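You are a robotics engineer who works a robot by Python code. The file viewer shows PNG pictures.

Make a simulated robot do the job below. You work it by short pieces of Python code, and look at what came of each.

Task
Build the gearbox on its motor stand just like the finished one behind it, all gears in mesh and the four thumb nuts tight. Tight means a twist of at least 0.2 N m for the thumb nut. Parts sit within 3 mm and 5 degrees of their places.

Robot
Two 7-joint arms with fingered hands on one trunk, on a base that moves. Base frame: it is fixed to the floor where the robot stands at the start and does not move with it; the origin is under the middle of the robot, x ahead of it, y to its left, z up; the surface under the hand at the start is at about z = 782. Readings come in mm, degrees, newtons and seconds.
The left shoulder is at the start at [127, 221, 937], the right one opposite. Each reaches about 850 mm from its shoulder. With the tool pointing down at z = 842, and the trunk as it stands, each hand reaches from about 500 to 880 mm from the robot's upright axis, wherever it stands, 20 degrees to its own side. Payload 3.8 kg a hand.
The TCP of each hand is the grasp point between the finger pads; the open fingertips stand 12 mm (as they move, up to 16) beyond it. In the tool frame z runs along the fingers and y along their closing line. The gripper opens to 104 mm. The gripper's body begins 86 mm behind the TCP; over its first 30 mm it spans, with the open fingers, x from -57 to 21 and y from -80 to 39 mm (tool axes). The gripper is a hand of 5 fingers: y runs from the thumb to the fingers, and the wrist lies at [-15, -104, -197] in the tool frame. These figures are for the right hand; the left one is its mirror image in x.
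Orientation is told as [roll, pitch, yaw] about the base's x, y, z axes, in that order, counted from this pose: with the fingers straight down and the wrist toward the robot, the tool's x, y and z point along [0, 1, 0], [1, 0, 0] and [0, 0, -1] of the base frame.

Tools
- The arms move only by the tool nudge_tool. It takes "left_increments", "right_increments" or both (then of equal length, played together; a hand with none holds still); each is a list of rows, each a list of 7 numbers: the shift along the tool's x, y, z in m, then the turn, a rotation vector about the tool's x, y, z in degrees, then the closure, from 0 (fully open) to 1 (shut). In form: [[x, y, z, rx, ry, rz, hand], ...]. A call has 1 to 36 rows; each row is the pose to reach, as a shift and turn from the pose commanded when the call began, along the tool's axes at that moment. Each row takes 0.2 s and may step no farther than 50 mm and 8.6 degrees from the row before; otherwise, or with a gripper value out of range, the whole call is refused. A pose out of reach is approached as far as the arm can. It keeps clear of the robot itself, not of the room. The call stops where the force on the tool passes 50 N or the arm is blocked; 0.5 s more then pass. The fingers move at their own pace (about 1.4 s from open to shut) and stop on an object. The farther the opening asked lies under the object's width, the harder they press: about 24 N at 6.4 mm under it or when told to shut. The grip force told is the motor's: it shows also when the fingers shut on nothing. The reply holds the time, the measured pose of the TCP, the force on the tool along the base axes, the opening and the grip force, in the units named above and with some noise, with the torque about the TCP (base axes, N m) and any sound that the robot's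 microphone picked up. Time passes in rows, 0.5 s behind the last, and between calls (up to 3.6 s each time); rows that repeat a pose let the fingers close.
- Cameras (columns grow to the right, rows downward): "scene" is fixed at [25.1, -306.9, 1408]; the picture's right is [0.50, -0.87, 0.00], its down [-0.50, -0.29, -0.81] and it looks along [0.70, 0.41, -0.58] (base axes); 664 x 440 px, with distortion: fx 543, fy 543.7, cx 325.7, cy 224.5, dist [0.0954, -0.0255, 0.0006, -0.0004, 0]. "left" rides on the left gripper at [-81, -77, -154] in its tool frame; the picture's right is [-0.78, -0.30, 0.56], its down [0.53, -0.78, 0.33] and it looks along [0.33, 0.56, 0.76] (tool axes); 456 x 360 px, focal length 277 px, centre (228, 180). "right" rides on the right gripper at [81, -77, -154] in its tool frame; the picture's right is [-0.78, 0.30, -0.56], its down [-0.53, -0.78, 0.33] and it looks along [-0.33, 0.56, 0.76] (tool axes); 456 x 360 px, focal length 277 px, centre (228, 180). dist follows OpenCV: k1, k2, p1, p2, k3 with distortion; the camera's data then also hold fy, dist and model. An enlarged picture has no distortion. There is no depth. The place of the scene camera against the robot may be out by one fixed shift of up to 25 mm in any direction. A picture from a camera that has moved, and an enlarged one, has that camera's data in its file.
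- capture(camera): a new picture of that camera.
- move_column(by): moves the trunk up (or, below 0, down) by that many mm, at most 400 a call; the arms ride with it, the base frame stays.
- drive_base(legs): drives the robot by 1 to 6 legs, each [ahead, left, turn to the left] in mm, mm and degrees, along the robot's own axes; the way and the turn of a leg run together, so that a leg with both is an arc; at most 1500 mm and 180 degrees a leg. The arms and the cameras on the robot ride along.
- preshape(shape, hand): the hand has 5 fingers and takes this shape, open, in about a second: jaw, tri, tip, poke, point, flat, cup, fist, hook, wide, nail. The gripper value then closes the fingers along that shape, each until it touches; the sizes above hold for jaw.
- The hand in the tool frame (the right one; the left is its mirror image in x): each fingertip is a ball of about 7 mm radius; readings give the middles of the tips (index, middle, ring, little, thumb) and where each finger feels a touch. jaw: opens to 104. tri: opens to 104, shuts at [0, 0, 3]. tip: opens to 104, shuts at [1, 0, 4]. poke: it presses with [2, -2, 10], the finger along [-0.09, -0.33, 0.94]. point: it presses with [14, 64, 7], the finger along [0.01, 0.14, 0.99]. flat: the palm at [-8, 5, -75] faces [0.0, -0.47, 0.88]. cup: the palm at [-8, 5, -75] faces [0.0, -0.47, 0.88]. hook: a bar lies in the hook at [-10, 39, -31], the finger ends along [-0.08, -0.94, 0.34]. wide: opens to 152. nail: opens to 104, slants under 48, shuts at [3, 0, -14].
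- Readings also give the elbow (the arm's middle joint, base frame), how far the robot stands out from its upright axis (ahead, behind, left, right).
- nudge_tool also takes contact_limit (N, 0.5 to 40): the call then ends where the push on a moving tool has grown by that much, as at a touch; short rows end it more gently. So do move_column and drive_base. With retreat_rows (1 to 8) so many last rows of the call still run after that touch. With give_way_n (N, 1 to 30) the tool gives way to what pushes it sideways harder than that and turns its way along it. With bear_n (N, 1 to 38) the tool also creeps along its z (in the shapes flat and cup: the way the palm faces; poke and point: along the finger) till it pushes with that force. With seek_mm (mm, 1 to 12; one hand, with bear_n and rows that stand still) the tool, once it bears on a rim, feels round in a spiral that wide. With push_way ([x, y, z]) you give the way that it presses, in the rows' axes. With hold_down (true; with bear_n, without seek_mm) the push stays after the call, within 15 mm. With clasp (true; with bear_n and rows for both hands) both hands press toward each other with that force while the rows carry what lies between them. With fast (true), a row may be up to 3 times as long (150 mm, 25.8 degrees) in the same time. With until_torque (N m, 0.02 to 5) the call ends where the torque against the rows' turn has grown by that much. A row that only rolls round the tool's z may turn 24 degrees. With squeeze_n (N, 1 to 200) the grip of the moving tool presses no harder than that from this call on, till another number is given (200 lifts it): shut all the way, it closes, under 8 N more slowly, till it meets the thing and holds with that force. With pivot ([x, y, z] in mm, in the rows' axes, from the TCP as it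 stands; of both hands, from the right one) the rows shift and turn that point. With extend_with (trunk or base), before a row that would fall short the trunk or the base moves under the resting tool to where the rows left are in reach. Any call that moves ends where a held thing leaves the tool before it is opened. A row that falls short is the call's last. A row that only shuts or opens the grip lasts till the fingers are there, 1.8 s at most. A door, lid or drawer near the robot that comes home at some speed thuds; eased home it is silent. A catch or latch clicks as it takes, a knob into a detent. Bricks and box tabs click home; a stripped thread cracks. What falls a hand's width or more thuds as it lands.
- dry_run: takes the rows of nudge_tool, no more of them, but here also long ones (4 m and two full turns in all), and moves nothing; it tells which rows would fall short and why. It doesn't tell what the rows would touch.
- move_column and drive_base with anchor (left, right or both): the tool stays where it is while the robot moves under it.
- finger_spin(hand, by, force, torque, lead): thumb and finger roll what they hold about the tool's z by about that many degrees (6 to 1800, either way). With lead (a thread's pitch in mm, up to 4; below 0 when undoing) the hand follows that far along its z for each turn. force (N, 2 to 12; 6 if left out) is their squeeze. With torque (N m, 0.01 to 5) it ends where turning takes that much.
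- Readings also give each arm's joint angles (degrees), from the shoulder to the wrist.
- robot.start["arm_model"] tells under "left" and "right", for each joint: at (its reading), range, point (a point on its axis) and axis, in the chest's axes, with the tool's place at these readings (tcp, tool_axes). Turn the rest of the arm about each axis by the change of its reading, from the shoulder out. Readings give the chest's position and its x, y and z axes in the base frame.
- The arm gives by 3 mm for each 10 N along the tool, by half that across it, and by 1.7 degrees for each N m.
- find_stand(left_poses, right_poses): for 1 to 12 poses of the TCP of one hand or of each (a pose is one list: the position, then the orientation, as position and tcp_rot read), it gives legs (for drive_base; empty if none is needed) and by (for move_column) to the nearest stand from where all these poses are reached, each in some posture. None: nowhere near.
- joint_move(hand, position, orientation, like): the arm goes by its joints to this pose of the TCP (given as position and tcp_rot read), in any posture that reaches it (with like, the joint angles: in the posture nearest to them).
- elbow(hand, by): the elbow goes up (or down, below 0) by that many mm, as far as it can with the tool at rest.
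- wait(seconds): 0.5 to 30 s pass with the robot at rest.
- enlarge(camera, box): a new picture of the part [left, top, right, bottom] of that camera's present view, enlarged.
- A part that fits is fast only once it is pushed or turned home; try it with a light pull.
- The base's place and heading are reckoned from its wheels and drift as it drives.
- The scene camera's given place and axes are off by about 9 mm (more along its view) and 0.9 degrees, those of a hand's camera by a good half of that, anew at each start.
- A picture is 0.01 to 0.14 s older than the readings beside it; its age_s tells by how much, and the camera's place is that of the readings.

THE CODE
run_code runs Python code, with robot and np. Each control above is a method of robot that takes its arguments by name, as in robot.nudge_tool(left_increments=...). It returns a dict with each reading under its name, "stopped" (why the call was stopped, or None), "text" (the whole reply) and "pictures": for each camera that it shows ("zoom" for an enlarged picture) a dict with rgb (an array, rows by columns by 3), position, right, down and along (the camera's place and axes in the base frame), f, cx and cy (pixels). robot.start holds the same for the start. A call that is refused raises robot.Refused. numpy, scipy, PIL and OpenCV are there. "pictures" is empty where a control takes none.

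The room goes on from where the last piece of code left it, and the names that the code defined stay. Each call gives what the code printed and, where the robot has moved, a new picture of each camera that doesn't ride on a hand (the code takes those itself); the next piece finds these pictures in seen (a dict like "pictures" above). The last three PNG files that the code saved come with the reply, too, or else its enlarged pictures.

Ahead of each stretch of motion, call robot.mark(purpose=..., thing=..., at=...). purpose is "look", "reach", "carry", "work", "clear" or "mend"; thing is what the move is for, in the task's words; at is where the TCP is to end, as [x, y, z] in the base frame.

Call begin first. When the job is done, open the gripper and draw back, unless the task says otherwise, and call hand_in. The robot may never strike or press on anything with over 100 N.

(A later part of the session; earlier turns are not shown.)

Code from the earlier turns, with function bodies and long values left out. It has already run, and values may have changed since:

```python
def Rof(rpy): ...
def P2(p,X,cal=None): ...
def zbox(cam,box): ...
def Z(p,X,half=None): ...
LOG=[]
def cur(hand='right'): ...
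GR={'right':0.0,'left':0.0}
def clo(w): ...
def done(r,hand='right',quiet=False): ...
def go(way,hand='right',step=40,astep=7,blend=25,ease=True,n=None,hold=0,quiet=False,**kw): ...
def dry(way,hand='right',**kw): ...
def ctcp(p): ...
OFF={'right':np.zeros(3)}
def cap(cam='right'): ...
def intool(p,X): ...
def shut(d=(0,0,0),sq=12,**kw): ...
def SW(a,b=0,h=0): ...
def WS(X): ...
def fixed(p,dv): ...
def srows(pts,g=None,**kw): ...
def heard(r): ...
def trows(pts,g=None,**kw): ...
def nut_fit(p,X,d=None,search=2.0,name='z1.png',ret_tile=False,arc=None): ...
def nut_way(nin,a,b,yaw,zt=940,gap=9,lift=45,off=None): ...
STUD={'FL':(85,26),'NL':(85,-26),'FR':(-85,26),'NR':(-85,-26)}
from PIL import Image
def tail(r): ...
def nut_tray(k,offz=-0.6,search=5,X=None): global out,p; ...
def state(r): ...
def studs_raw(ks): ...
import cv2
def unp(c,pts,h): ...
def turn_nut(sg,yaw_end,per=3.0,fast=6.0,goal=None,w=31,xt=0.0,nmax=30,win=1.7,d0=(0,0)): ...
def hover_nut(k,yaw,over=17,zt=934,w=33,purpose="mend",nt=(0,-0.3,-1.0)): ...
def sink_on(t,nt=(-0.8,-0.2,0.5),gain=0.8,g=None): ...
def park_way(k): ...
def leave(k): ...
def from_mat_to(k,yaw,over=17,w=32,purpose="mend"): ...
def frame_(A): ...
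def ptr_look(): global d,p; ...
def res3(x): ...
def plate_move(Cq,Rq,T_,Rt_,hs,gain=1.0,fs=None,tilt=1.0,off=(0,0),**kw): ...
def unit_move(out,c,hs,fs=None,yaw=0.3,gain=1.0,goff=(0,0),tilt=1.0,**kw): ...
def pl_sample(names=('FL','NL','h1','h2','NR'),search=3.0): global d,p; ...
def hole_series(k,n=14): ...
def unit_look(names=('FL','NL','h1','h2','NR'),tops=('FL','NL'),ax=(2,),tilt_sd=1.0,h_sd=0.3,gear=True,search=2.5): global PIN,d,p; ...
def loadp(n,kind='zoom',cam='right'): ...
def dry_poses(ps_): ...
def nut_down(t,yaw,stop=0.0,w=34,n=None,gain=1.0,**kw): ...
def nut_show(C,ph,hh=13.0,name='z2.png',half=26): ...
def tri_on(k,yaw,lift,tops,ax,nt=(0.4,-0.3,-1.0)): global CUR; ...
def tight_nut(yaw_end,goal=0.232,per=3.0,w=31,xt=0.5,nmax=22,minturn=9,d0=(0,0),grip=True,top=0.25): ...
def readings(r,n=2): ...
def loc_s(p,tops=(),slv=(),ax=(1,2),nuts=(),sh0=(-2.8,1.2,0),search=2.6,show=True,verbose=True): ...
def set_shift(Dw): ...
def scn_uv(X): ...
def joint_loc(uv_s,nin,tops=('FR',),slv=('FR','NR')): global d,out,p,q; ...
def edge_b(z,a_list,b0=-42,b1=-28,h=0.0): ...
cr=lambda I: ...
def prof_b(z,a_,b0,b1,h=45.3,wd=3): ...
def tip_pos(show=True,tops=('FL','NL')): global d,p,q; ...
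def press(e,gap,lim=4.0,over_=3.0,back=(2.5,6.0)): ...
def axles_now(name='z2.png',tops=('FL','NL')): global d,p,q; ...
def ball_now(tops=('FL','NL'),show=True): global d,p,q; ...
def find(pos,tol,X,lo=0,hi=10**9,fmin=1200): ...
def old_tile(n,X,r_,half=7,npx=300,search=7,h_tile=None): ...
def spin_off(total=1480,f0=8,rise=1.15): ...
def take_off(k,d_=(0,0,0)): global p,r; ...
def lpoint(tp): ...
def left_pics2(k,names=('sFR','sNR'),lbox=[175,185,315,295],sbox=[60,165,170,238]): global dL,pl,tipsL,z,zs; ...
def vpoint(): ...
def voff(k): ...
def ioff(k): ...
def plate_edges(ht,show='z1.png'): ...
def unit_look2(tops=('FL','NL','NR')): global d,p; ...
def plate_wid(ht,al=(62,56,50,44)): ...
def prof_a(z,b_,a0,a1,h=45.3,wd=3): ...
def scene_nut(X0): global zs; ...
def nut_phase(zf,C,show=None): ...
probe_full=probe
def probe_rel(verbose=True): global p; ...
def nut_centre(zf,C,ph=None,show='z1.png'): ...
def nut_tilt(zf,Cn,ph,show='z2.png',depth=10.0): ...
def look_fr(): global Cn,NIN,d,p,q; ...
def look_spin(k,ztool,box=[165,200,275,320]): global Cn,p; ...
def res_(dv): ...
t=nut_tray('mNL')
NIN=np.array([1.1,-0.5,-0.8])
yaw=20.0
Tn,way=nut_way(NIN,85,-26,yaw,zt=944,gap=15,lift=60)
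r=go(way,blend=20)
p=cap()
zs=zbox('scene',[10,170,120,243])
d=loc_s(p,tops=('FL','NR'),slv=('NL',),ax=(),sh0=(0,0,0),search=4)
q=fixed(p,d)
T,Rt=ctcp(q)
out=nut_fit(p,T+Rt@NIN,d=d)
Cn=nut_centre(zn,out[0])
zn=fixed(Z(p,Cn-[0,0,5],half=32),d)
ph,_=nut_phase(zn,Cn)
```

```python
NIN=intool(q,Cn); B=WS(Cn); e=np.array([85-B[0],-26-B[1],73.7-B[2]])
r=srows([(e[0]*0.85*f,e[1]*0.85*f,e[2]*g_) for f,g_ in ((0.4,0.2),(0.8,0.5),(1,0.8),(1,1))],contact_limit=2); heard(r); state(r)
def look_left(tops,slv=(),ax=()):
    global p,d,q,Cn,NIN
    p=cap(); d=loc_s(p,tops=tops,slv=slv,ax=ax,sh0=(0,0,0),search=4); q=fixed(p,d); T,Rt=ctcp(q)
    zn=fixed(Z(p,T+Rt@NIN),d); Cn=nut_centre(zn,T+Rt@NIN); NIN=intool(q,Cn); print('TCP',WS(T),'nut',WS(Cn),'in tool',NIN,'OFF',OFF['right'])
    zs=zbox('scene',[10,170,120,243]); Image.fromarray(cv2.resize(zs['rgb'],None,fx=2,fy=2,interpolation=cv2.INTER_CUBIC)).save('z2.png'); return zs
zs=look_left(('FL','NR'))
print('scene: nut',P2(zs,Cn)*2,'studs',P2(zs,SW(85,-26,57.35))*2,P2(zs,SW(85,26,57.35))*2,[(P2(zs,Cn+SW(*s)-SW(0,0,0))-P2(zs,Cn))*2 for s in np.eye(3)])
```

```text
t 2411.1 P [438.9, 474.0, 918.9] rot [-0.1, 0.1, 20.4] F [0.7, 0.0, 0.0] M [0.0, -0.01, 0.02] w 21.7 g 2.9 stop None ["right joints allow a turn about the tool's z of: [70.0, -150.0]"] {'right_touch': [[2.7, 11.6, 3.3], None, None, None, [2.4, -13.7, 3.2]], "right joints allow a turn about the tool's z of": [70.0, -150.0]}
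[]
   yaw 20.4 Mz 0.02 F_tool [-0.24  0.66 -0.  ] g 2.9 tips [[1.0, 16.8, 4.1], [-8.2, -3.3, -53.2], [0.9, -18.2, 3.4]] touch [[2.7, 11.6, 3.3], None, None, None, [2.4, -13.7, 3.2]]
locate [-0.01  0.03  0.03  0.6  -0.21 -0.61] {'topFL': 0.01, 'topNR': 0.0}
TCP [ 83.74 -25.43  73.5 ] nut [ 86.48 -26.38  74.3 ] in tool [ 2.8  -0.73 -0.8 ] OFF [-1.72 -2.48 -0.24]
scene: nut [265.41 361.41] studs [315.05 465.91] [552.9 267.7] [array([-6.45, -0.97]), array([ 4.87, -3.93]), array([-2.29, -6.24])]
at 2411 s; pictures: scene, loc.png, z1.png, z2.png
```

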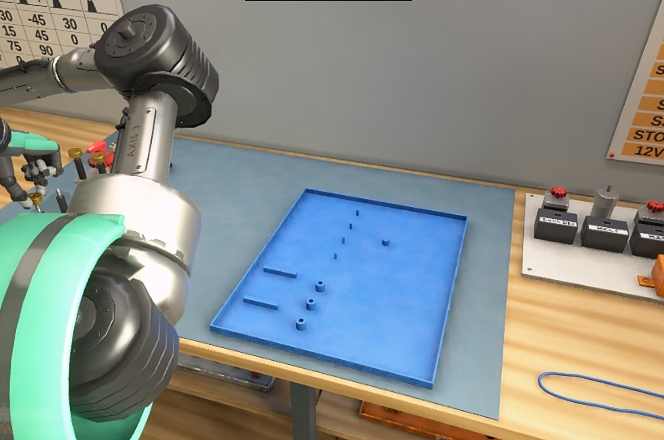

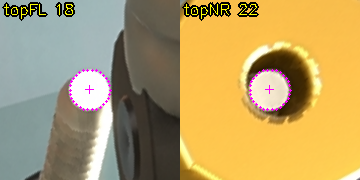

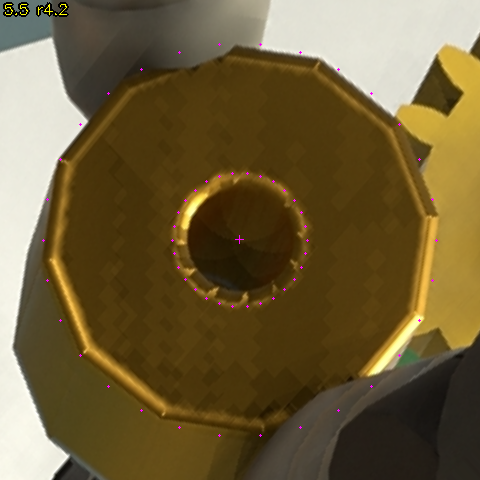

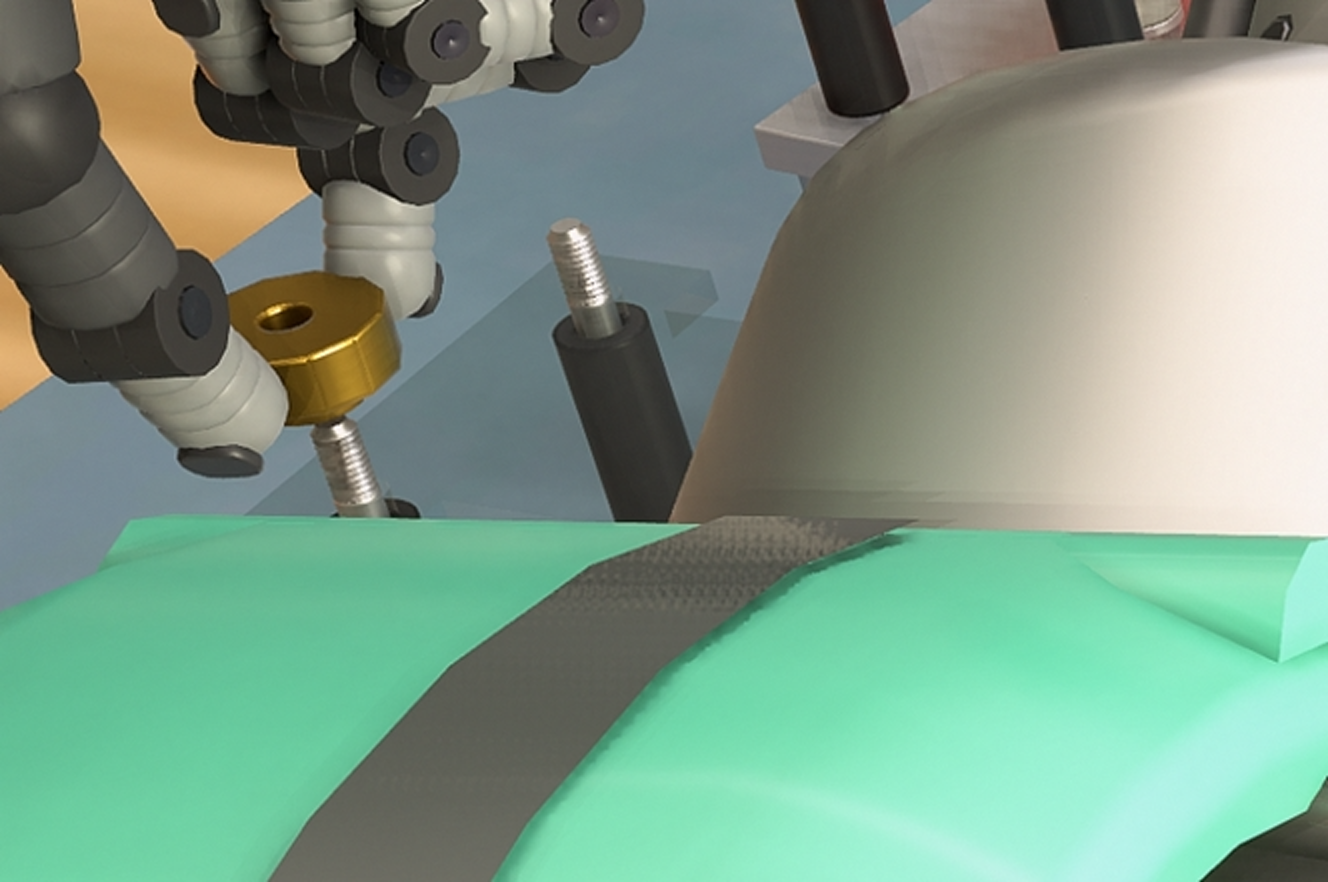

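```python
r=srows([(-0.7,0.15,-0.6),(-1.3,0.3,-1.3),(-1.3,0.3,-2.0)],contact_limit=2); heard(r); state(r)
zs=look_left(('FL','NR'))
```

```text
t 2412.1 P [440.2, 470.4, 917.1] rot [-0.1, 0.1, 20.4] F [-0.3, 0.0, -0.6] M [0.04, -0.03, 0.02] w 21.7 g 3.4 stop None ["right joints allow a turn about the tool's z of: [70.0, -150.0]"] {'right_touch': [[3.6, 11.9, 3.4], None, None, None, [2.5, -13.5, 2.5]], "right joints allow a turn about the tool's z of": [70.0, -150.0]}
[]
   yaw 20.4 Mz 0.02 F_tool [ 0.11 -0.28  0.6 ] g 3.4 tips [[1.0, 16.8, 4.1], [-8.2, -3.3, -53.2], [0.9, -18.2, 3.4]] touch [[3.6, 11.9, 3.4], None, None, None, [2.5, -13.5, 2.5]]
locate [ 0.04 -0.01 -0.07  0.08 -0.47  0.75] {'topFL': 0.01, 'topNR': 0.01}
TCP [ 81.7  -25.07  72.09] nut [ 84.38 -26.03  72.9 ] in tool [ 2.75 -0.75 -0.8 ] OFF [-1.34 -4.23 -0.63]
at 2412 s; pictures: scene, loc.png, z1.png, z2.png
```

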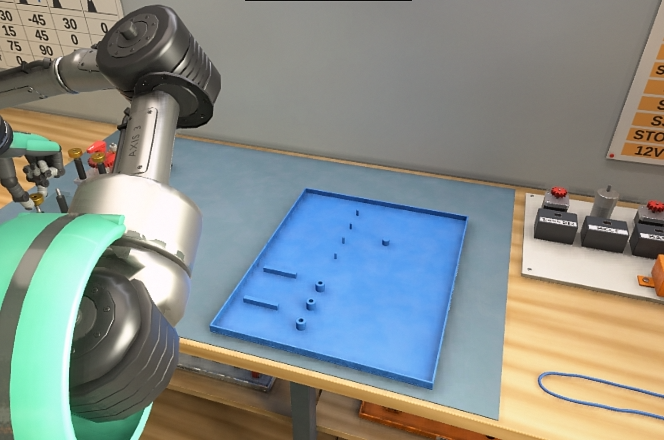

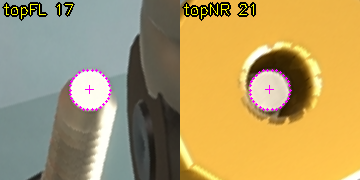

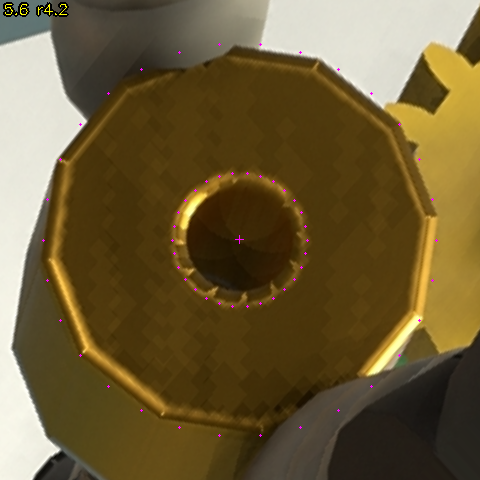

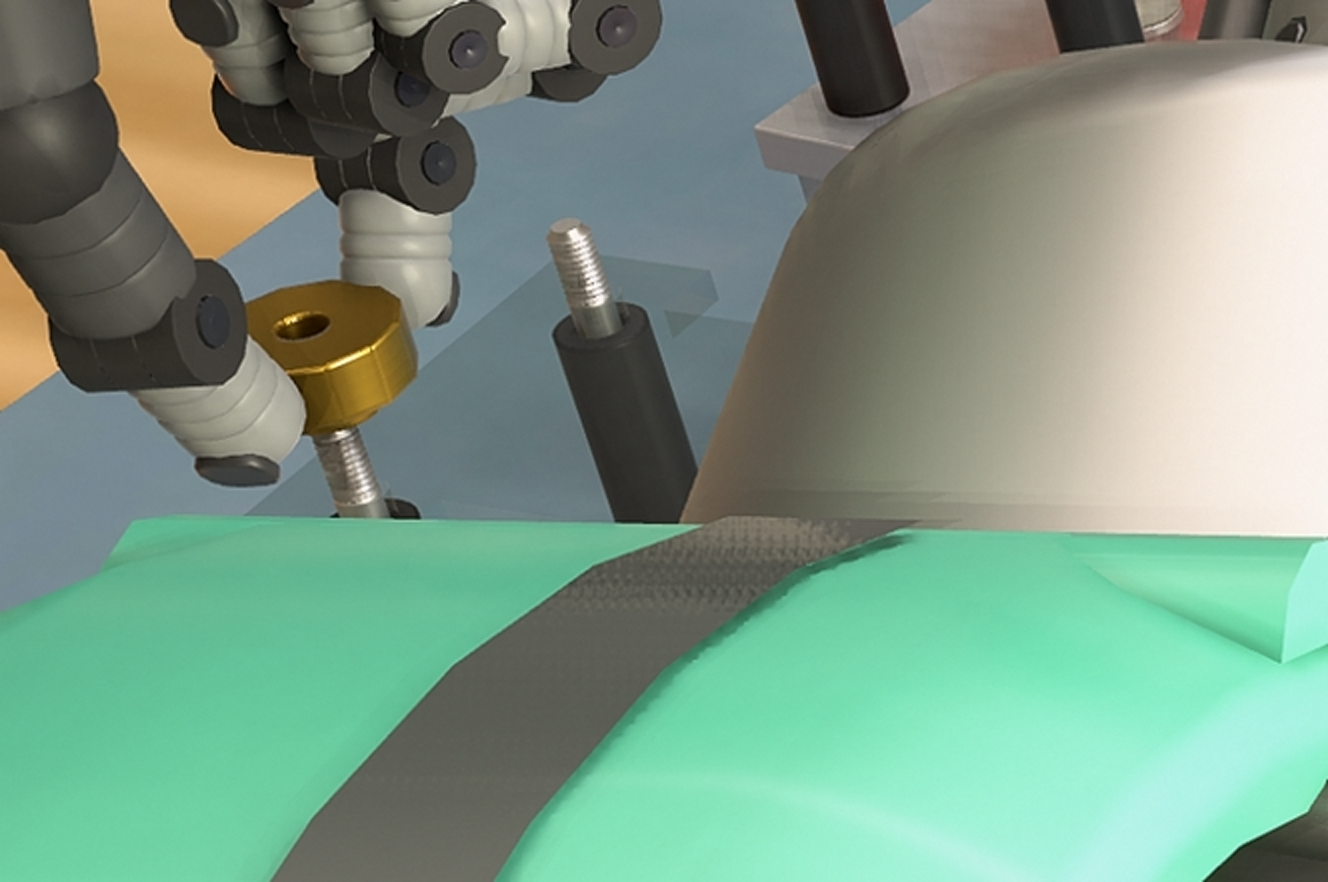

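```python
zs_=[-0.8,-1.6,-2.3,-3.0,-3.7,-4.5,-5.4,-6.4,-7.5,-8.5,-9.3,-10.0,-10.7,-11.3,-11.9,-12.4]
r=srows([(0,0.1,z_) for z_ in zs_],contact_limit=2.2); heard(r); state(r)
zs=look_left(('NR',))
```

```text
t 2415.7 P [439.1, 471.2, 906.2] rot [0.0, 0.1, 20.4] F [-0.4, -1.5, 1.1] M [0.01, 0.0, -0.02] w 22.1 g 2.6 stop stopped in row 15 (right hand): the force on the tool changed by as much as was asked; the commanded pose now lies on the row's line, as far along as the tool got ["right joints allow a turn about the tool's z of: [70.0, -150.0]", "stopped in row 15 (right hand): the force on the tool changed by as much as was asked; the commanded pose now lies on the row's line, as far along as the tool got"] {'right_touch': [[2.2, 10.9, 4.0], None, None, None, [2.6, -13.2, 2.4]], "right joints allow a turn about the tool's z of": [70.0, -150.0]}
['stopped in row 15 (right hand): the force on the tool changed by as much as was asked; the']
   yaw 20.4 Mz -0.02 F_tool [-1.27 -0.9  -1.1 ] g 2.6 tips [[1.0, 15.5, 3.6], [-8.2, -3.3, -53.2], [-0.3, -18.9, 2.2]] touch [[2.2, 10.9, 4.0], None, None, None, [2.6, -13.2, 2.4]]
locate [ 0.02  0.01 -0.02  0.3  -0.43  0.09] {'topNR': 0.0}
TCP [ 81.19 -25.19  61.43] nut [ 84.76 -26.21  62.24] in tool [ 3.64 -0.73 -0.8 ] OFF [-2.46 -2.9  -0.87]
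at 2416 s; pictures: scene, loc.png, z1.png, z2.png
```

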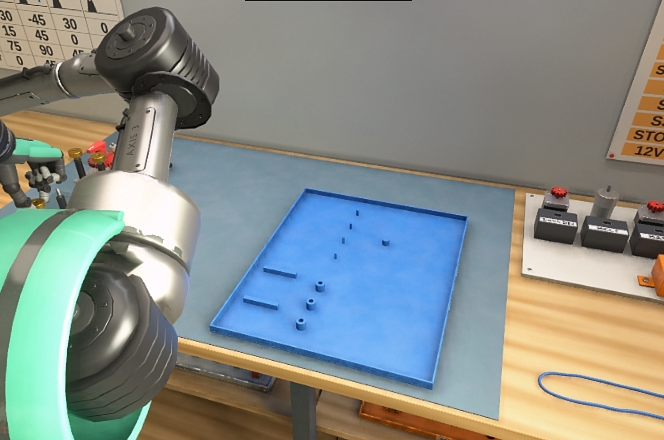

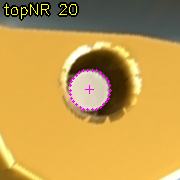

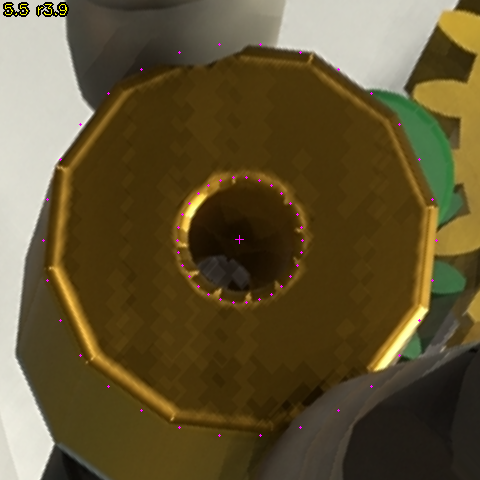

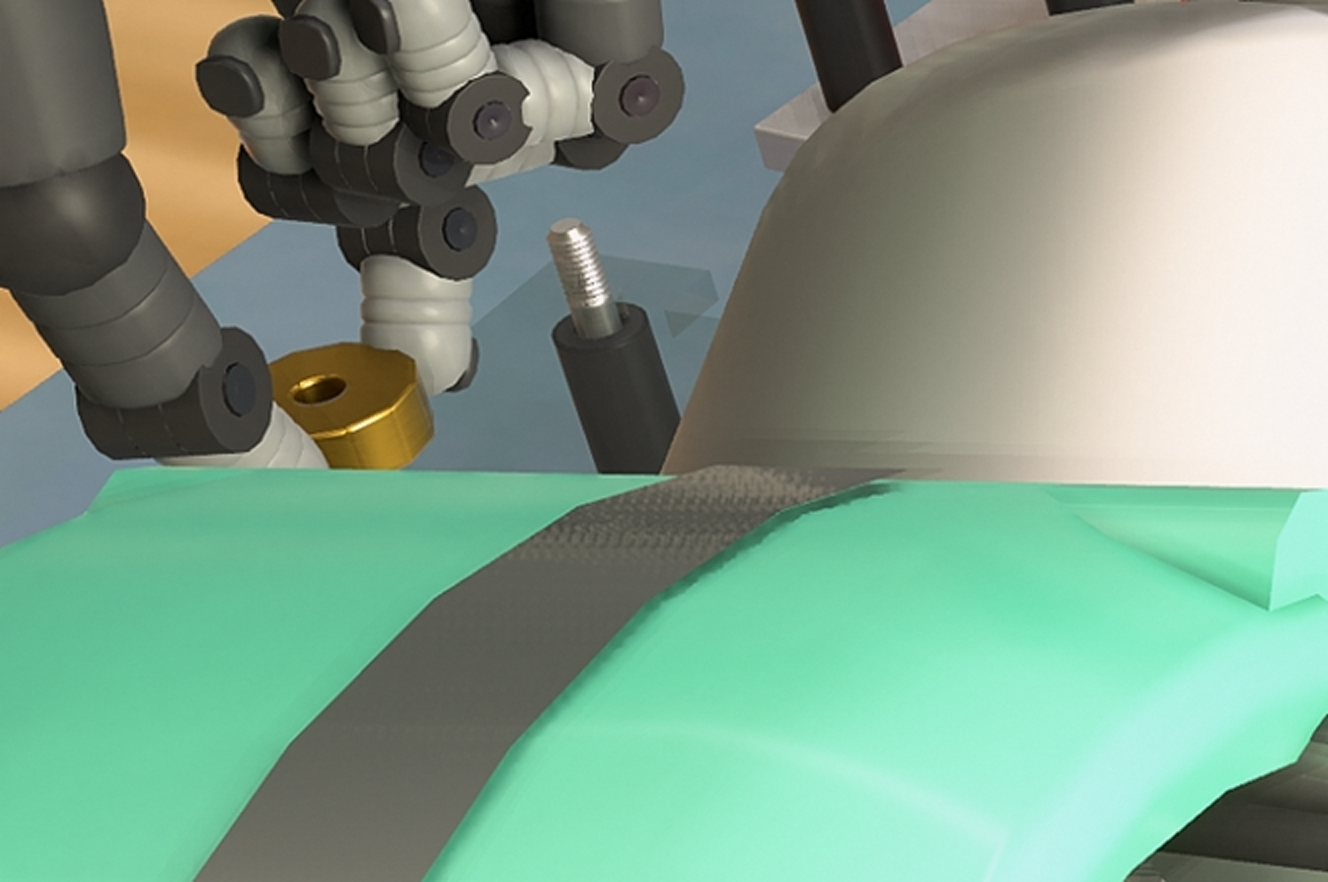

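```python
r=trows([(0,0,0,clo(29)),(1.3,-0.2,0,clo(29)),(2.6,-0.4,0.1,clo(29))]); heard(r); look_spin('NL',-1.2)
tt=intool(p,Cn)
if abs(tt[0]-0.6)<1.4 and abs(tt[1])<1.8:
    robot.mark(purpose='work',thing='thumb nut',at=cur()[0].tolist())
    r=robot.finger_spin(hand='right',by=200,force=6,lead=0.35); done(r); heard(r); tail(r); state(r); GR['right']=clo(r['right_gripper_width'])
    look_spin('NL',-0.8)
zs=zbox('scene',[10,170,120,243]); Image.fromarray(cv2.resize(zs['rgb'],None,fx=2,fy=2,interpolation=cv2.INTER_CUBIC)).save('z2.png')
```

```text
t 2417.6 P [438.2, 472.9, 904.6] rot [-0.1, 0.1, 20.4] F [0.0, 0.3, 0.3] M [-0.01, -0.01, 0.03] w 28.4 g 0.0 stop None ["right joints allow a turn about the tool's z of: [70.0, -150.0]"] {"right joints allow a turn about the tool's z of": [70.0, -150.0]}
[]
nut in tool [ 0.82  0.01 -1.2 ] ph (23.714345088519533, 0.7722192451524988)
t 2432.2 P [438.0, 472.5, 904.7] rot [-0.1, 0.1, 20.4] F [-0.9, 0.4, -0.4] M [-0.04, 0.01, 0.05] w 24.2 g 0.1 stop None ['fingers rolled: 202.0', 'strokes: 6'] {'right_mean force': [0.97, 0.3, -0.1]}
['right_mean force: [0.97, 0.3, -0.1]']
['fingers rolled: 202.0', 'strokes: 6']
   yaw 20.4 Mz 0.05 F_tool [ 0.69 -0.7   0.4 ] g 0.1 tips [[6.9, 18.6, 5.0], [-7.9, -2.8, -49.3], [-7.2, -21.1, 3.5]] touch None
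nut in tool [ 1.25  0.3  -0.8 ] ph (7.982240569902359, 0.7850616838870618)
at 2432 s; pictures: scene, z1.png, z3.png, z2.png
```

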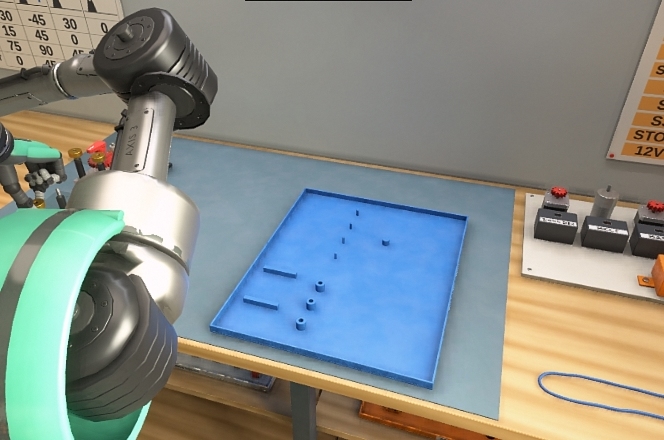

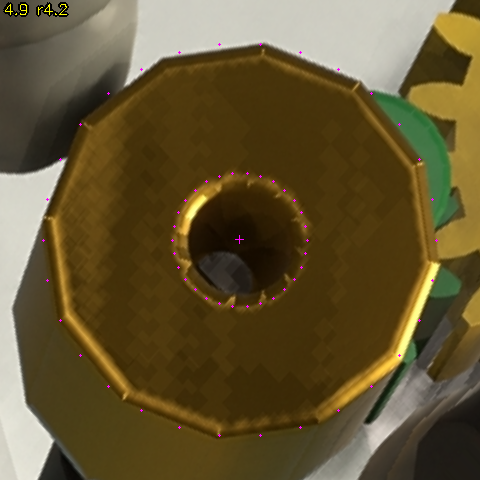

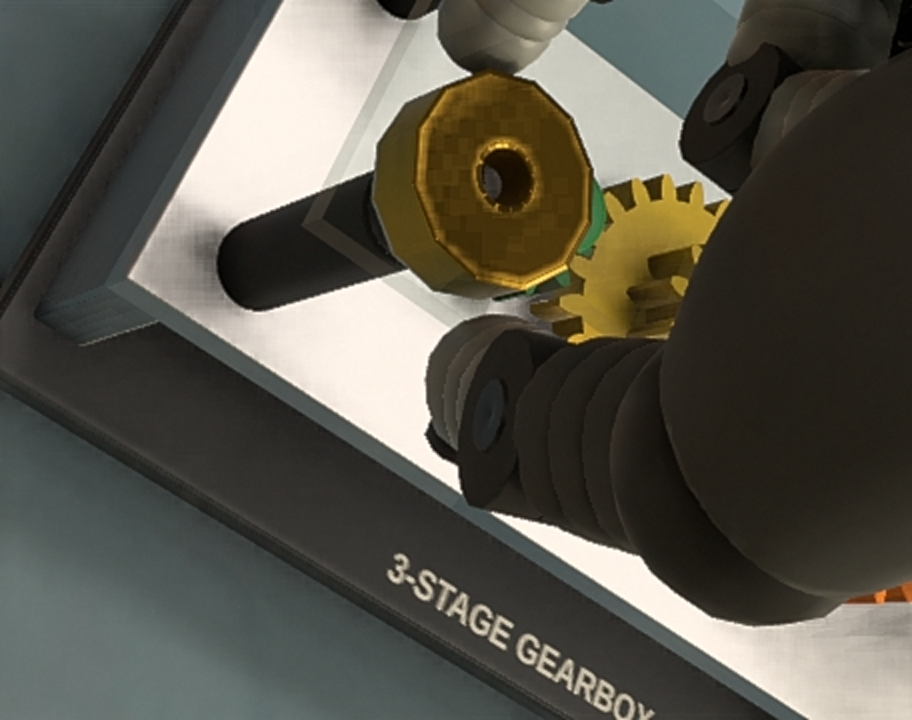

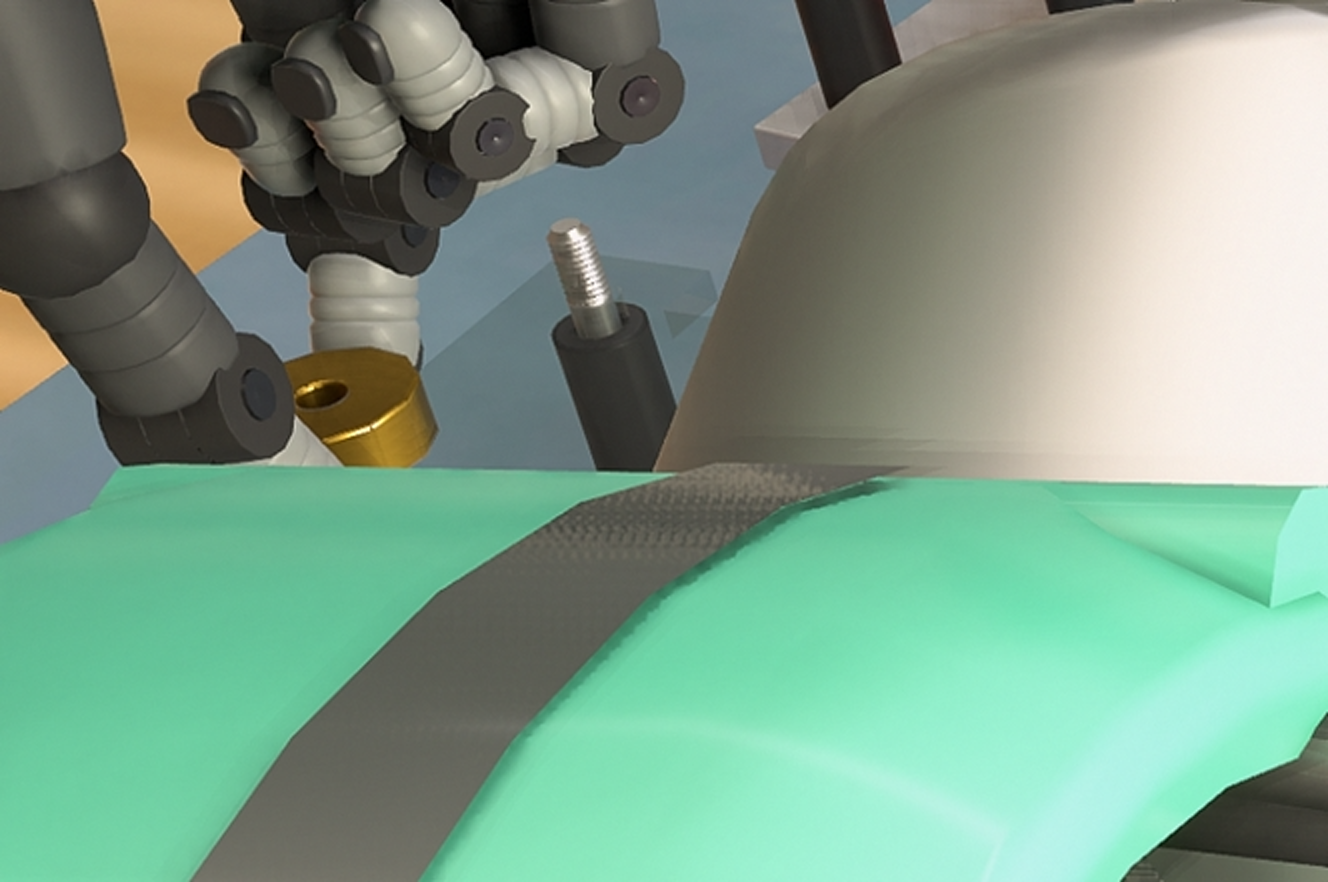

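```python
r=robot.finger_spin(hand='right',by=1100,force=6,lead=0.15); done(r); heard(r); tail(r); state(r); GR['right']=clo(r['right_gripper_width'])
look_spin('NL',1.2)
d=loc_s(p,tops=('NL','NR','FL'),slv=(),ax=(),sh0=(0,0,0),search=4); q=fixed(p,d); print('TCP',WS(ctcp(q)[0]),OFF['right'],intool(q,SW(85,-26,57.35)))
```

```text
t 2478.0 P [438.0, 472.8, 904.4] rot [0.0, 0.1, 20.4] F [-0.2, 0.2, -0.8] M [-0.01, 0.01, 0.01] w 26.5 g 0.2 stop it turns too hard, or the strokes slip, at about 0.14 N m ['fingers rolled: 932.0', 'strokes: 22', 'stopped: it turns too hard, or the strokes slip, at about 0.14 N m'] {'right_mean force': [-0.25, -0.28, 0.25]}
['right_mean force: [-0.25, -0.28, 0.25]', 'stopped: it turns too hard, or the strokes slip, at about 0.14 N m']
['fingers rolled: 932.0', 'strokes: 22', 'stopped: it turns too hard, or the strokes slip, at about 0.14 N m']
   yaw 20.4 Mz 0.01 F_tool [ 0.26 -0.12  0.8 ] g 0.2 tips [[0.1, 22.1, 4.2], [-8.1, -3.4, -50.1], [1.3, -20.9, 3.3]] touch None
nut in tool [ 1.52 -0.47  1.21] ph (5.658125683271494, 0.7809639108707325)
locate [ 0.01  0.11  0.04  1.54 -0.29  1.58] {'topNL': 0.06, 'topNR': 0.01, 'topFL': 0.07}
TCP [ 84.  -26.   60.3] [-2.   -3.77 -1.54] [1.   0.09 2.95]
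at 2478 s; pictures: scene, z1.png, z3.png, loc.png
```

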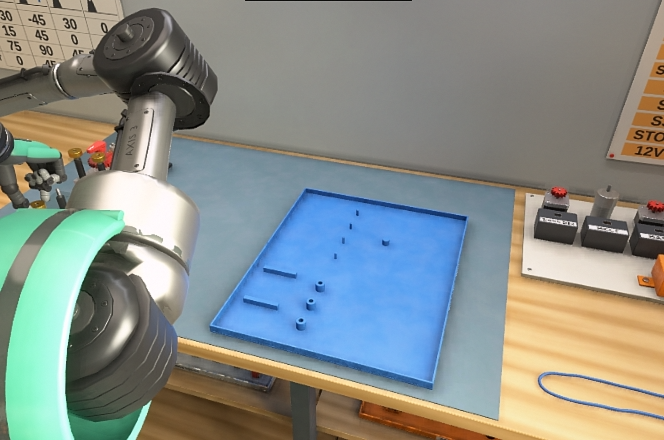

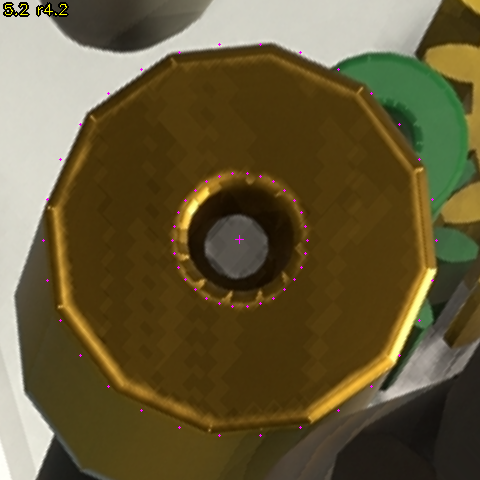

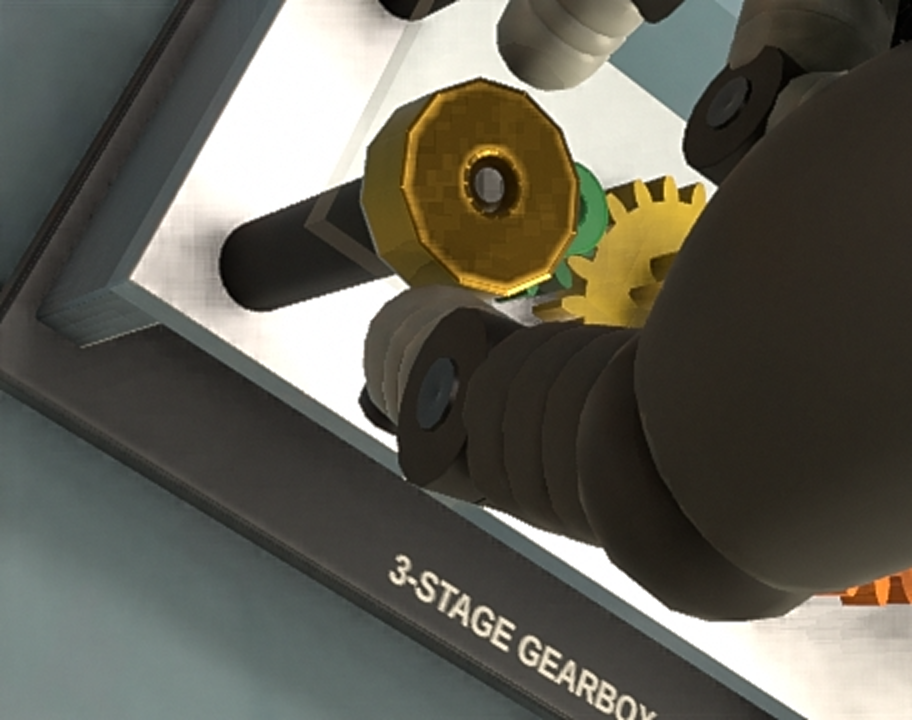

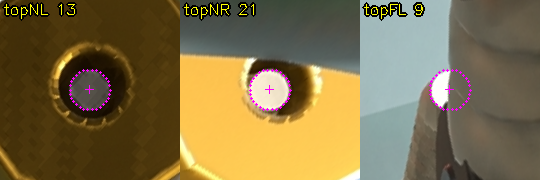

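```python
yaw=70.0; P0=cur()[0]; T,Rt=ctcp(q); sh=SW(85,-26,57.35)-T; sh[2]=0
Pn=P0+sh-Rof([0,0,yaw])@np.array([0.4,-0.3,0])
robot.mark(purpose="reach",thing="thumb nut",at=(Pn+[0,0,-1.3]).tolist())
r=go([(P0+[0,0,10],23,clo(31)),(Pn+[0,0,13],yaw,clo(31))],n=9,blend=4); heard(r)
r=robot.preshape(shape='tri',hand='right'); done(r); GR['right']=0.0
r=trows([(0,0,0.5,clo(32))]); heard(r)
CUR={'k':'NL','tops':('NL','FL','NR'),'ax':(1,)}; probe=probe_full; t,ph=probe()
Image.fromarray(cv2.resize(p['rgb'],None,fx=2,fy=2,interpolation=cv2.INTER_CUBIC)).save('z3.png')
d=loc_s(p,tops=('NL','FL','NR'),slv=(),ax=(1,2),sh0=(0,0,0),search=4)
```

```text
t 2480.3 P [438.9, 474.7, 918.8] rot [-0.1, -0.5, 69.7] F [0.3, -0.3, -0.3] M [0.03, 0.01, 0.02] w 29.2 g 0.0 stop None ["right joints allow a turn about the tool's z of: [120.0, -100.0]"] {"right joints allow a turn about the tool's z of": [120.0, -100.0]}
[]
t 2481.2 P [439.0, 474.7, 918.8] rot [-0.1, -0.5, 69.6] F [-1.0, 0.5, -0.3] M [0.01, 0.0, -0.02] w 102.0 g 0.0 stop None [] {}
t 2483.1 P [439.2, 475.2, 918.4] rot [-0.1, -0.5, 69.6] F [0.8, 0.5, 0.0] M [0.03, -0.01, 0.0] w 33.3 g 0.0 stop None ["right joints allow a turn about the tool's z of: [120.0, -100.0]"] {"right joints allow a turn about the tool's z of": [120.0, -100.0]}
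[]
   stud in tool [ 0.04 -0.72 16.17] s 19 ph 5.36 (0.78) OFF [-0.79 -2.91 -0.76]
locate [-0.07  0.06  0.01  1.53 -0.18  0.05] {'topNL': 0.06, 'topFL': 0.06, 'ax1': 0.26}
at 2483 s; pictures: scene, z1.png, z3.png, loc.png
```

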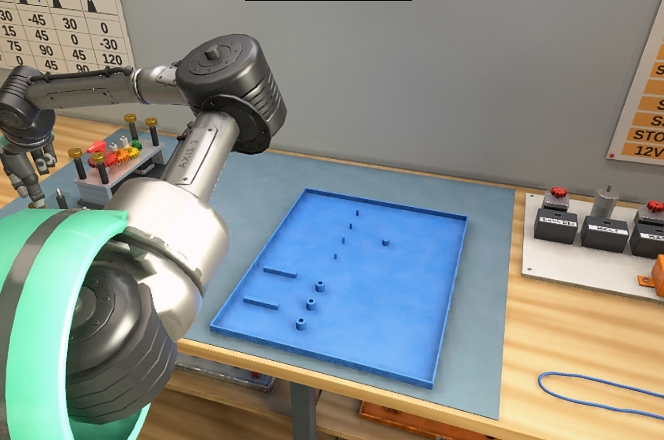

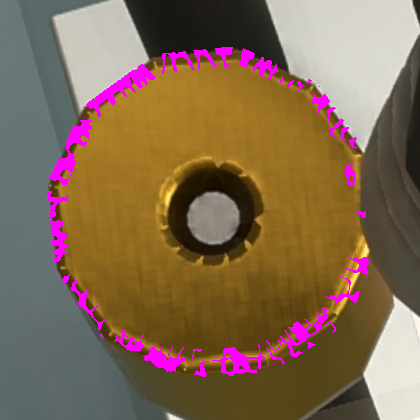

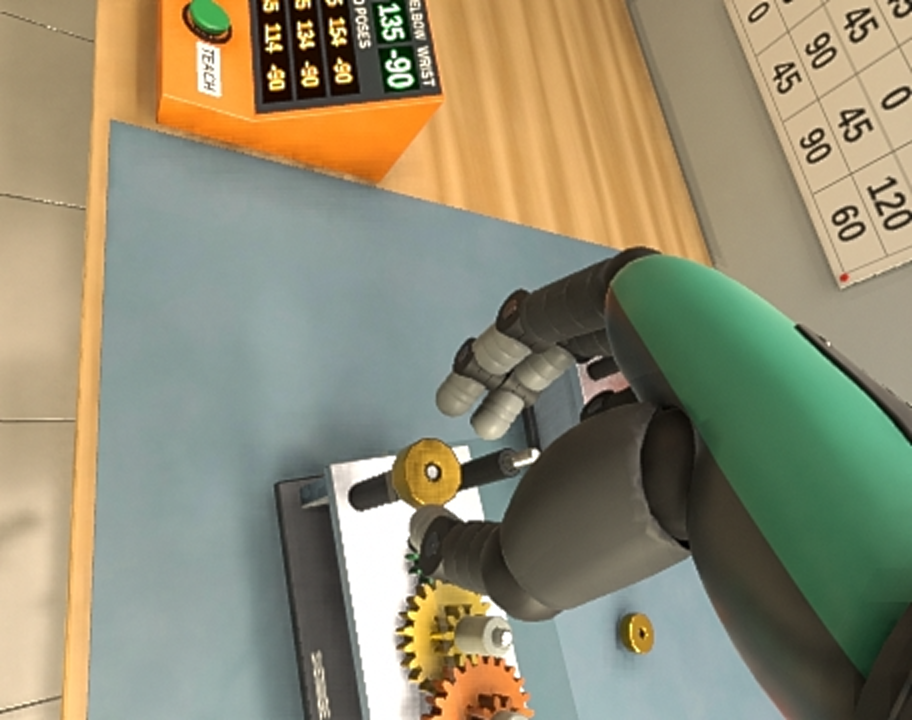

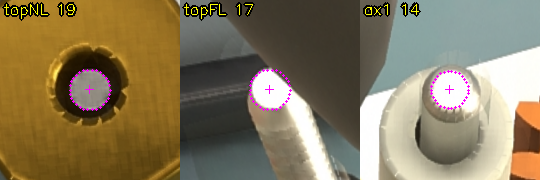

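```python
r=sink_on(t,nt=(0.4,-0.3,1.9),gain=0.7); heard(r); state(r)
CUR={'k':'NL','tops':('NL',),'ax':(1,)}; t,ph=probe()
d=loc_s(p,tops=('NL',),slv=(),ax=(1,),sh0=(0,0,0),search=4)
```

```text
t 2484.5 P [438.9, 474.4, 903.4] rot [-0.1, -0.3, 69.7] F [-0.6, 0.3, -0.4] M [0.01, 0.01, -0.04] w 33.3 g 0.1 stop None ["right joints allow a turn about the tool's z of: [120.0, -100.0]"] {"right joints allow a turn about the tool's z of": [120.0, -100.0]}
[]
   yaw 69.7 Mz -0.04 F_tool [0.67 0.07 0.4 ] g 0.1 tips [[8.2, 22.9, 4.0], [-8.5, 22.7, 3.2], [0.1, -23.9, 2.5]] touch None
   stud in tool [ 0.04 -0.12  3.03] s 16 ph 5.90 (0.77) OFF [-0.91 -3.24 -2.62]
locate [ 0.06  0.06 -0.06  2.39 -2.2   0.3 ] {'topNL': 0.01, 'ax1': 0.16}
at 2485 s; pictures: scene, z1.png, loc.png
```

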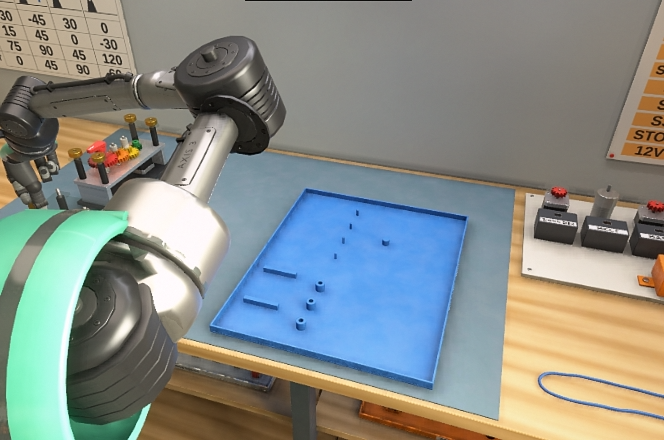

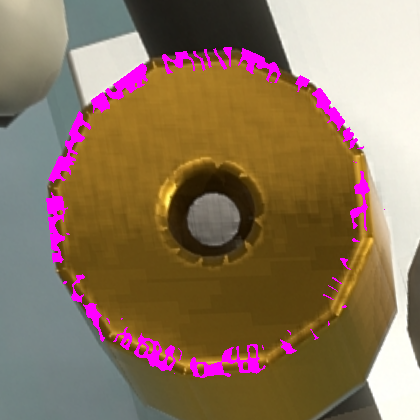

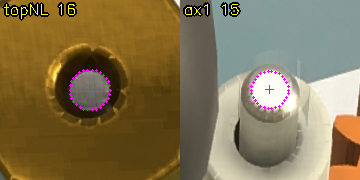

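```python
CUR['t']=np.array([0.6,-0.6,1.8]); probe=probe_rel; probe()
robot.mark(purpose='work',thing='thumb nut',at=cur()[0].tolist())
n0=len(LOG)
hist=tight_nut(12,goal=0.25,minturn=13,top=0.29,d0=(0.1,-0.3))
print([x for l in LOG[n0:] for x in l['text'].split('\n') if 'heard' in x])
zz=zbox('right',[130,190,300,360]); Image.fromarray(cv2.resize(zz['rgb'],None,fx=2,fy=2,interpolation=cv2.INTER_CUBIC)).save('z3.png')
```

```text
stud in tool [ 0.68 -0.68  1.8 ] s 15 ph 6.00 (0.76)
   yaw 69.7 Mz 0.06 F_tool [0.4  0.49 0.2 ] g 24.0 tips [[8.0, 14.3, 4.0], [-9.9, 11.7, 4.3], [-2.0, -17.5, 2.6]] touch [[7.3, 10.1, 4.4], [-8.1, 8.8, 3.6], None, None, [0.6, -12.2, 2.4]]
   stud in tool [-0.09 -0.15  1.8 ] s 15 ph 5.20 (0.75)
   yaw 65.2 Mz 0.14 F_tool [ 2.28 -0.06 -0.1 ] g 24.3 tips [[8.5, 12.8, 3.8], [-10.1, 12.9, 4.3], [-2.0, -17.5, 2.6]] touch [[6.7, 9.1, 3.9], [-9.0, 9.0, 4.5], None, None, [-1.0, -12.6, 1.7]]
   stud in tool [ 0.17 -0.42  1.8 ] s 15 ph 4.28 (0.75)
   Mz [0.14] -> (0.141, 0.9, 2.3)
   yaw 62.2 Mz 0.17 F_tool [ 4.   -0.98  0.29] g 24.0 tips [[9.1, 13.0, 3.9], [-10.1, 12.9, 4.3], [-4.4, -17.8, 2.7]] touch [[7.5, 9.3, 3.1], [-8.5, 8.5, 4.3], None, None, [-0.7, -12.8, 1.7]]
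   stud in tool [ 0.13 -0.52  1.8 ] s 14 ph 4.34 (0.71)
   Mz [0.17] -> (0.172, 0.9, 4.0)
   yaw 59.1 Mz 0.16 F_tool [ 2.61 -0.51 -0.29] g 23.9 tips [[9.0, 13.4, 4.0], [-10.1, 12.9, 4.3], [-4.4, -17.8, 2.7]] touch [[6.4, 9.0, 3.6], [-7.6, 8.6, 4.7], None, None, [-1.4, -12.5, 1.7]]
   stud in tool [ 0.22 -0.49  1.8 ] s 15 ph 1.03 (0.76)
   Mz [0.16] -> (0.161, 4.2, 2.6)
   yaw 56.2 Mz 0.18 F_tool [ 3.27  0.22 -0.09] g 24.4 tips [[9.0, 13.4, 4.0], [-10.1, 12.9, 4.3], [-2.0, -16.9, 1.9]] touch [[6.2, 9.8, 4.3], [-7.7, 8.8, 4.4], None, None, [0.0, -12.3, 2.3]]
   stud in tool [ 0.44 -0.34  1.8 ] s 15 ph 27.95 (0.76)
   Mz [0.18] -> (0.181, 7.3, 3.3)
   yaw 53.2 Mz 0.18 F_tool [ 2.48 -0.85 -0.6 ] g 24.4 tips [[9.0, 13.4, 4.0], [-10.1, 12.9, 4.3], [-2.0, -16.9, 1.9]] touch [[6.8, 9.8, 3.6], [-8.4, 9.5, 4.4], None, None, [-0.2, -13.7, 1.8]]
   stud in tool [ 0.66 -0.27  1.8 ] s 15 ph 25.60 (0.70)
   Mz [0.18] -> (0.18, 9.6, 2.5)
   yaw 50.1 Mz 0.20 F_tool [ 0.49  0.12 -0.5 ] g 24.2 tips [[9.0, 13.4, 4.0], [-10.1, 12.9, 4.3], [-2.0, -16.9, 1.9]] touch [[5.6, 10.5, 3.8], [-7.9, 9.3, 4.5], None, None, [0.0, -13.0, 1.8]]
   stud in tool [ 0.21 -0.19  1.8 ] s 14 ph 21.94 (0.78)
   Mz [0.2  0.25 0.17] -> (0.207, 13.3, 0.3)
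   yaw 47.3 Mz 0.22 F_tool [ 1.09  1.04 -1.69] g 24.5 tips [[9.0, 13.4, 4.0], [-10.1, 12.9, 4.3], [-2.0, -16.9, 1.9]] touch [[6.6, 10.4, 3.7], [-8.0, 9.0, 3.7], None, None, [0.0, -12.9, 2.2]]
   stud in tool [ 2.14 -0.45  1.8 ] s 16 ph 19.54 (0.77)
   Mz [0.22 0.22 0.2 ] -> (0.216, 15.7, 0.9)
   yaw 44.0 Mz 0.24 F_tool [-0.31 -1.97 -2.51] g 23.8 tips [[9.1, 13.6, 4.2], [-6.0, 12.5, 4.0], [-1.2, -17.7, 3.2]] touch [[7.4, 9.9, 4.0], [-5.8, 8.7, 4.6], None, None, [-0.1, -14.0, 2.5]]
   stud in tool [-0.54 -1.    1.79] s 16 ph 19.25 (0.79)
   Mz [0.24 0.19 0.06] -> (0.165, 16.0, 1.7)
   yaw 40.9 Mz -0.02 F_tool [ 4.33  0.98 -1.36] g 24.2 tips [[8.7, 12.0, 3.5], [-6.9, 13.5, 3.4], [4.7, -15.7, 1.7]] touch [[7.2, 8.4, 3.2], [-7.0, 11.0, 3.9], None, None, [4.5, -11.5, 1.8]]
   stud in tool [-1.25 -0.53  1.8 ] s 15 ph 19.47 (0.77)
   Mz [-0.02] -> (-0.019, 15.7, 4.3)
   yaw 36.3 Mz -0.03 F_tool [ 6.15  0.42 -0.69] g 24.1 tips [[9.3, 10.4, 2.3], [-7.4, 15.1, 2.7], [2.5, -16.1, 1.4]] touch [[6.8, 8.4, 2.5], [-6.9, 11.0, 4.0], None, None, [1.6, -12.5, 1.8]]
   stud in tool [-2.2  -0.12  1.8 ] s 15 ph 19.84 (0.83)
   Mz [-0.03] -> (-0.03, 15.4, 6.1)
   yaw 31.8 Mz -0.01 F_tool [ 7.59  0.12 -1.13] g 23.9 tips [[9.3, 10.4, 2.3], [-6.8, 14.9, 3.8], [0.7, -15.8, 1.9]] touch [[5.8, 7.4, 3.1], [-8.0, 11.4, 3.5], None, None, [-0.5, -12.8, 1.7]]
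   stud in tool [-2.94  0.18  1.79] s 15 ph 20.23 (0.81)
   Mz [-0.01] -> (-0.012, 15.0, 7.6)
END -0.012  bad
t 2500.8 P [435.8, 477.2, 903.6] rot [0.5, -0.4, 31.8] F [0.6, 0.0, 0.2] M [0.01, -0.01, -0.02] w 30.2 g 0.2 stop None ["right joints allow a turn about the tool's z of: [80.0, -140.0]"] {'right_mean force': [-0.47, 0.83, 0.56], "right joints allow a turn about the tool's z of": [80.0, -140.0]}
['right_mean force: [-0.47, 0.83, 0.56]']
   stud in tool [-4.14  0.19  1.79] s 15 ph 20.47 (0.77)
after opening turned 14.73367758797206
[(0.141, 0.9, 2.3), (0.172, 0.9, 4.0), (0.161, 4.2, 2.6), (0.181, 7.3, 3.3), (0.18, 9.6, 2.5), (0.207, 13.3, 0.3), (0.216, 15.7, 0.9), (0.165, 16.0, 1.7), (-0.019, 15.7, 4.3), (-0.03, 15.4, 6.1), (-0.012, 15.0, 7.6)] final ph 20.46791795486925
[]
at 2501 s; pictures: scene, z1.png, z3.png
```

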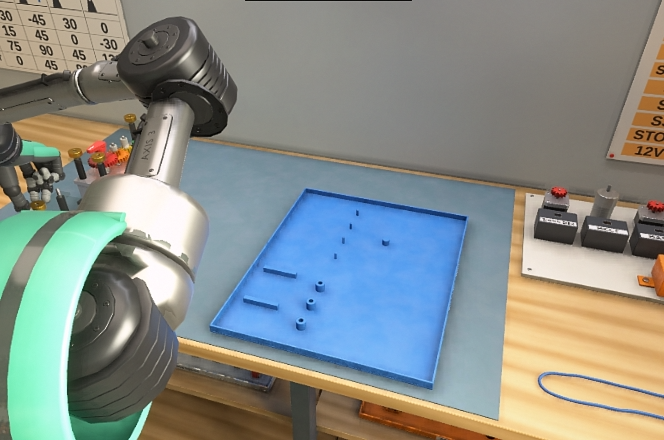

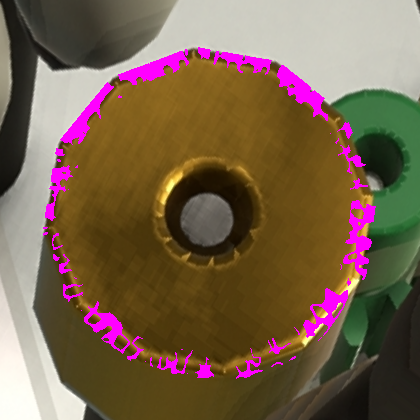

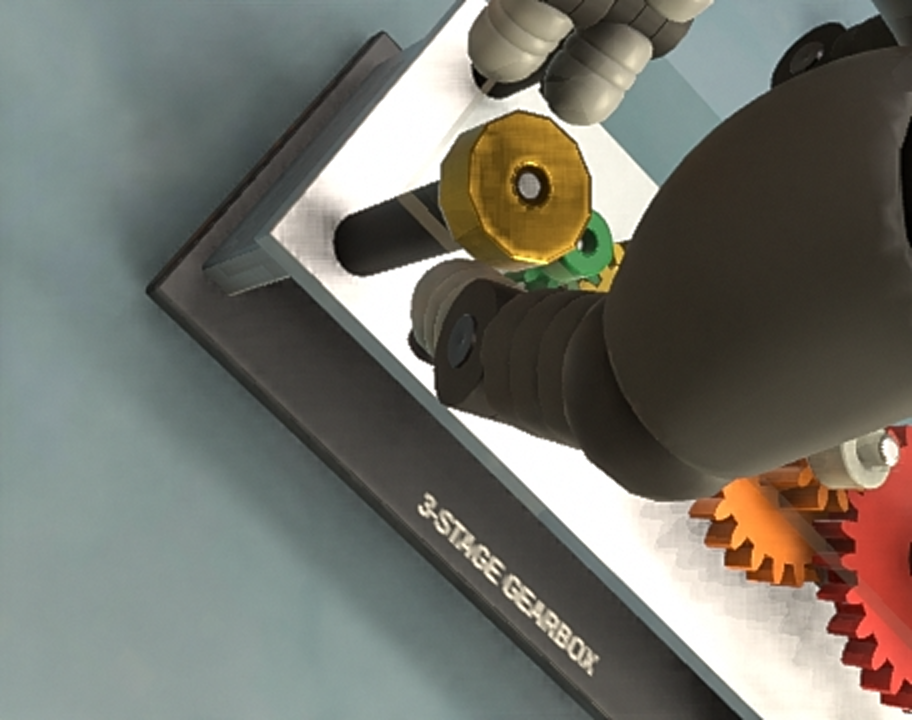

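```python
probe=probe_full
p=cap(); A=studs_raw(('NL',)); 
for k in ('FL','NR','FR'): print(k,P2(p,SW(*STUD[k],57.35)))
d=loc_s(p,tops=('NL','NR'),slv=(),ax=(2,),sh0=(0,0,0),search=4); q=fixed(p,d); print('TCP',WS(ctcp(q)[0]),OFF['right'],intool(q,SW(85,-26,57.35)))
Image.fromarray(cv2.resize(p['rgb'],None,fx=2,fy=2,interpolation=cv2.INTER_CUBIC)).save('z3.png')
zs=zbox('scene',[10,170,120,243]); Image.fromarray(cv2.resize(zs['rgb'],None,fx=2,fy=2,interpolation=cv2.INTER_CUBIC)).save('z2.png')
```

```text
NL [-0.2  -2.68  0.  ] 15.512458
FL [265.66 184.63]
NR [378.59 382.75]
FR [387.8 321.7]
locate [ 0.02  0.06 -0.01  0.94 -2.13 -0.76] {'topNL': 0.01, 'ax2': 0.11}
TCP [ 88.73 -27.22  58.87] [-1.7  -3.57 -0.91] [-3.93  0.13  1.49]
at 2501 s; pictures: loc.png, z3.png, z2.png
```

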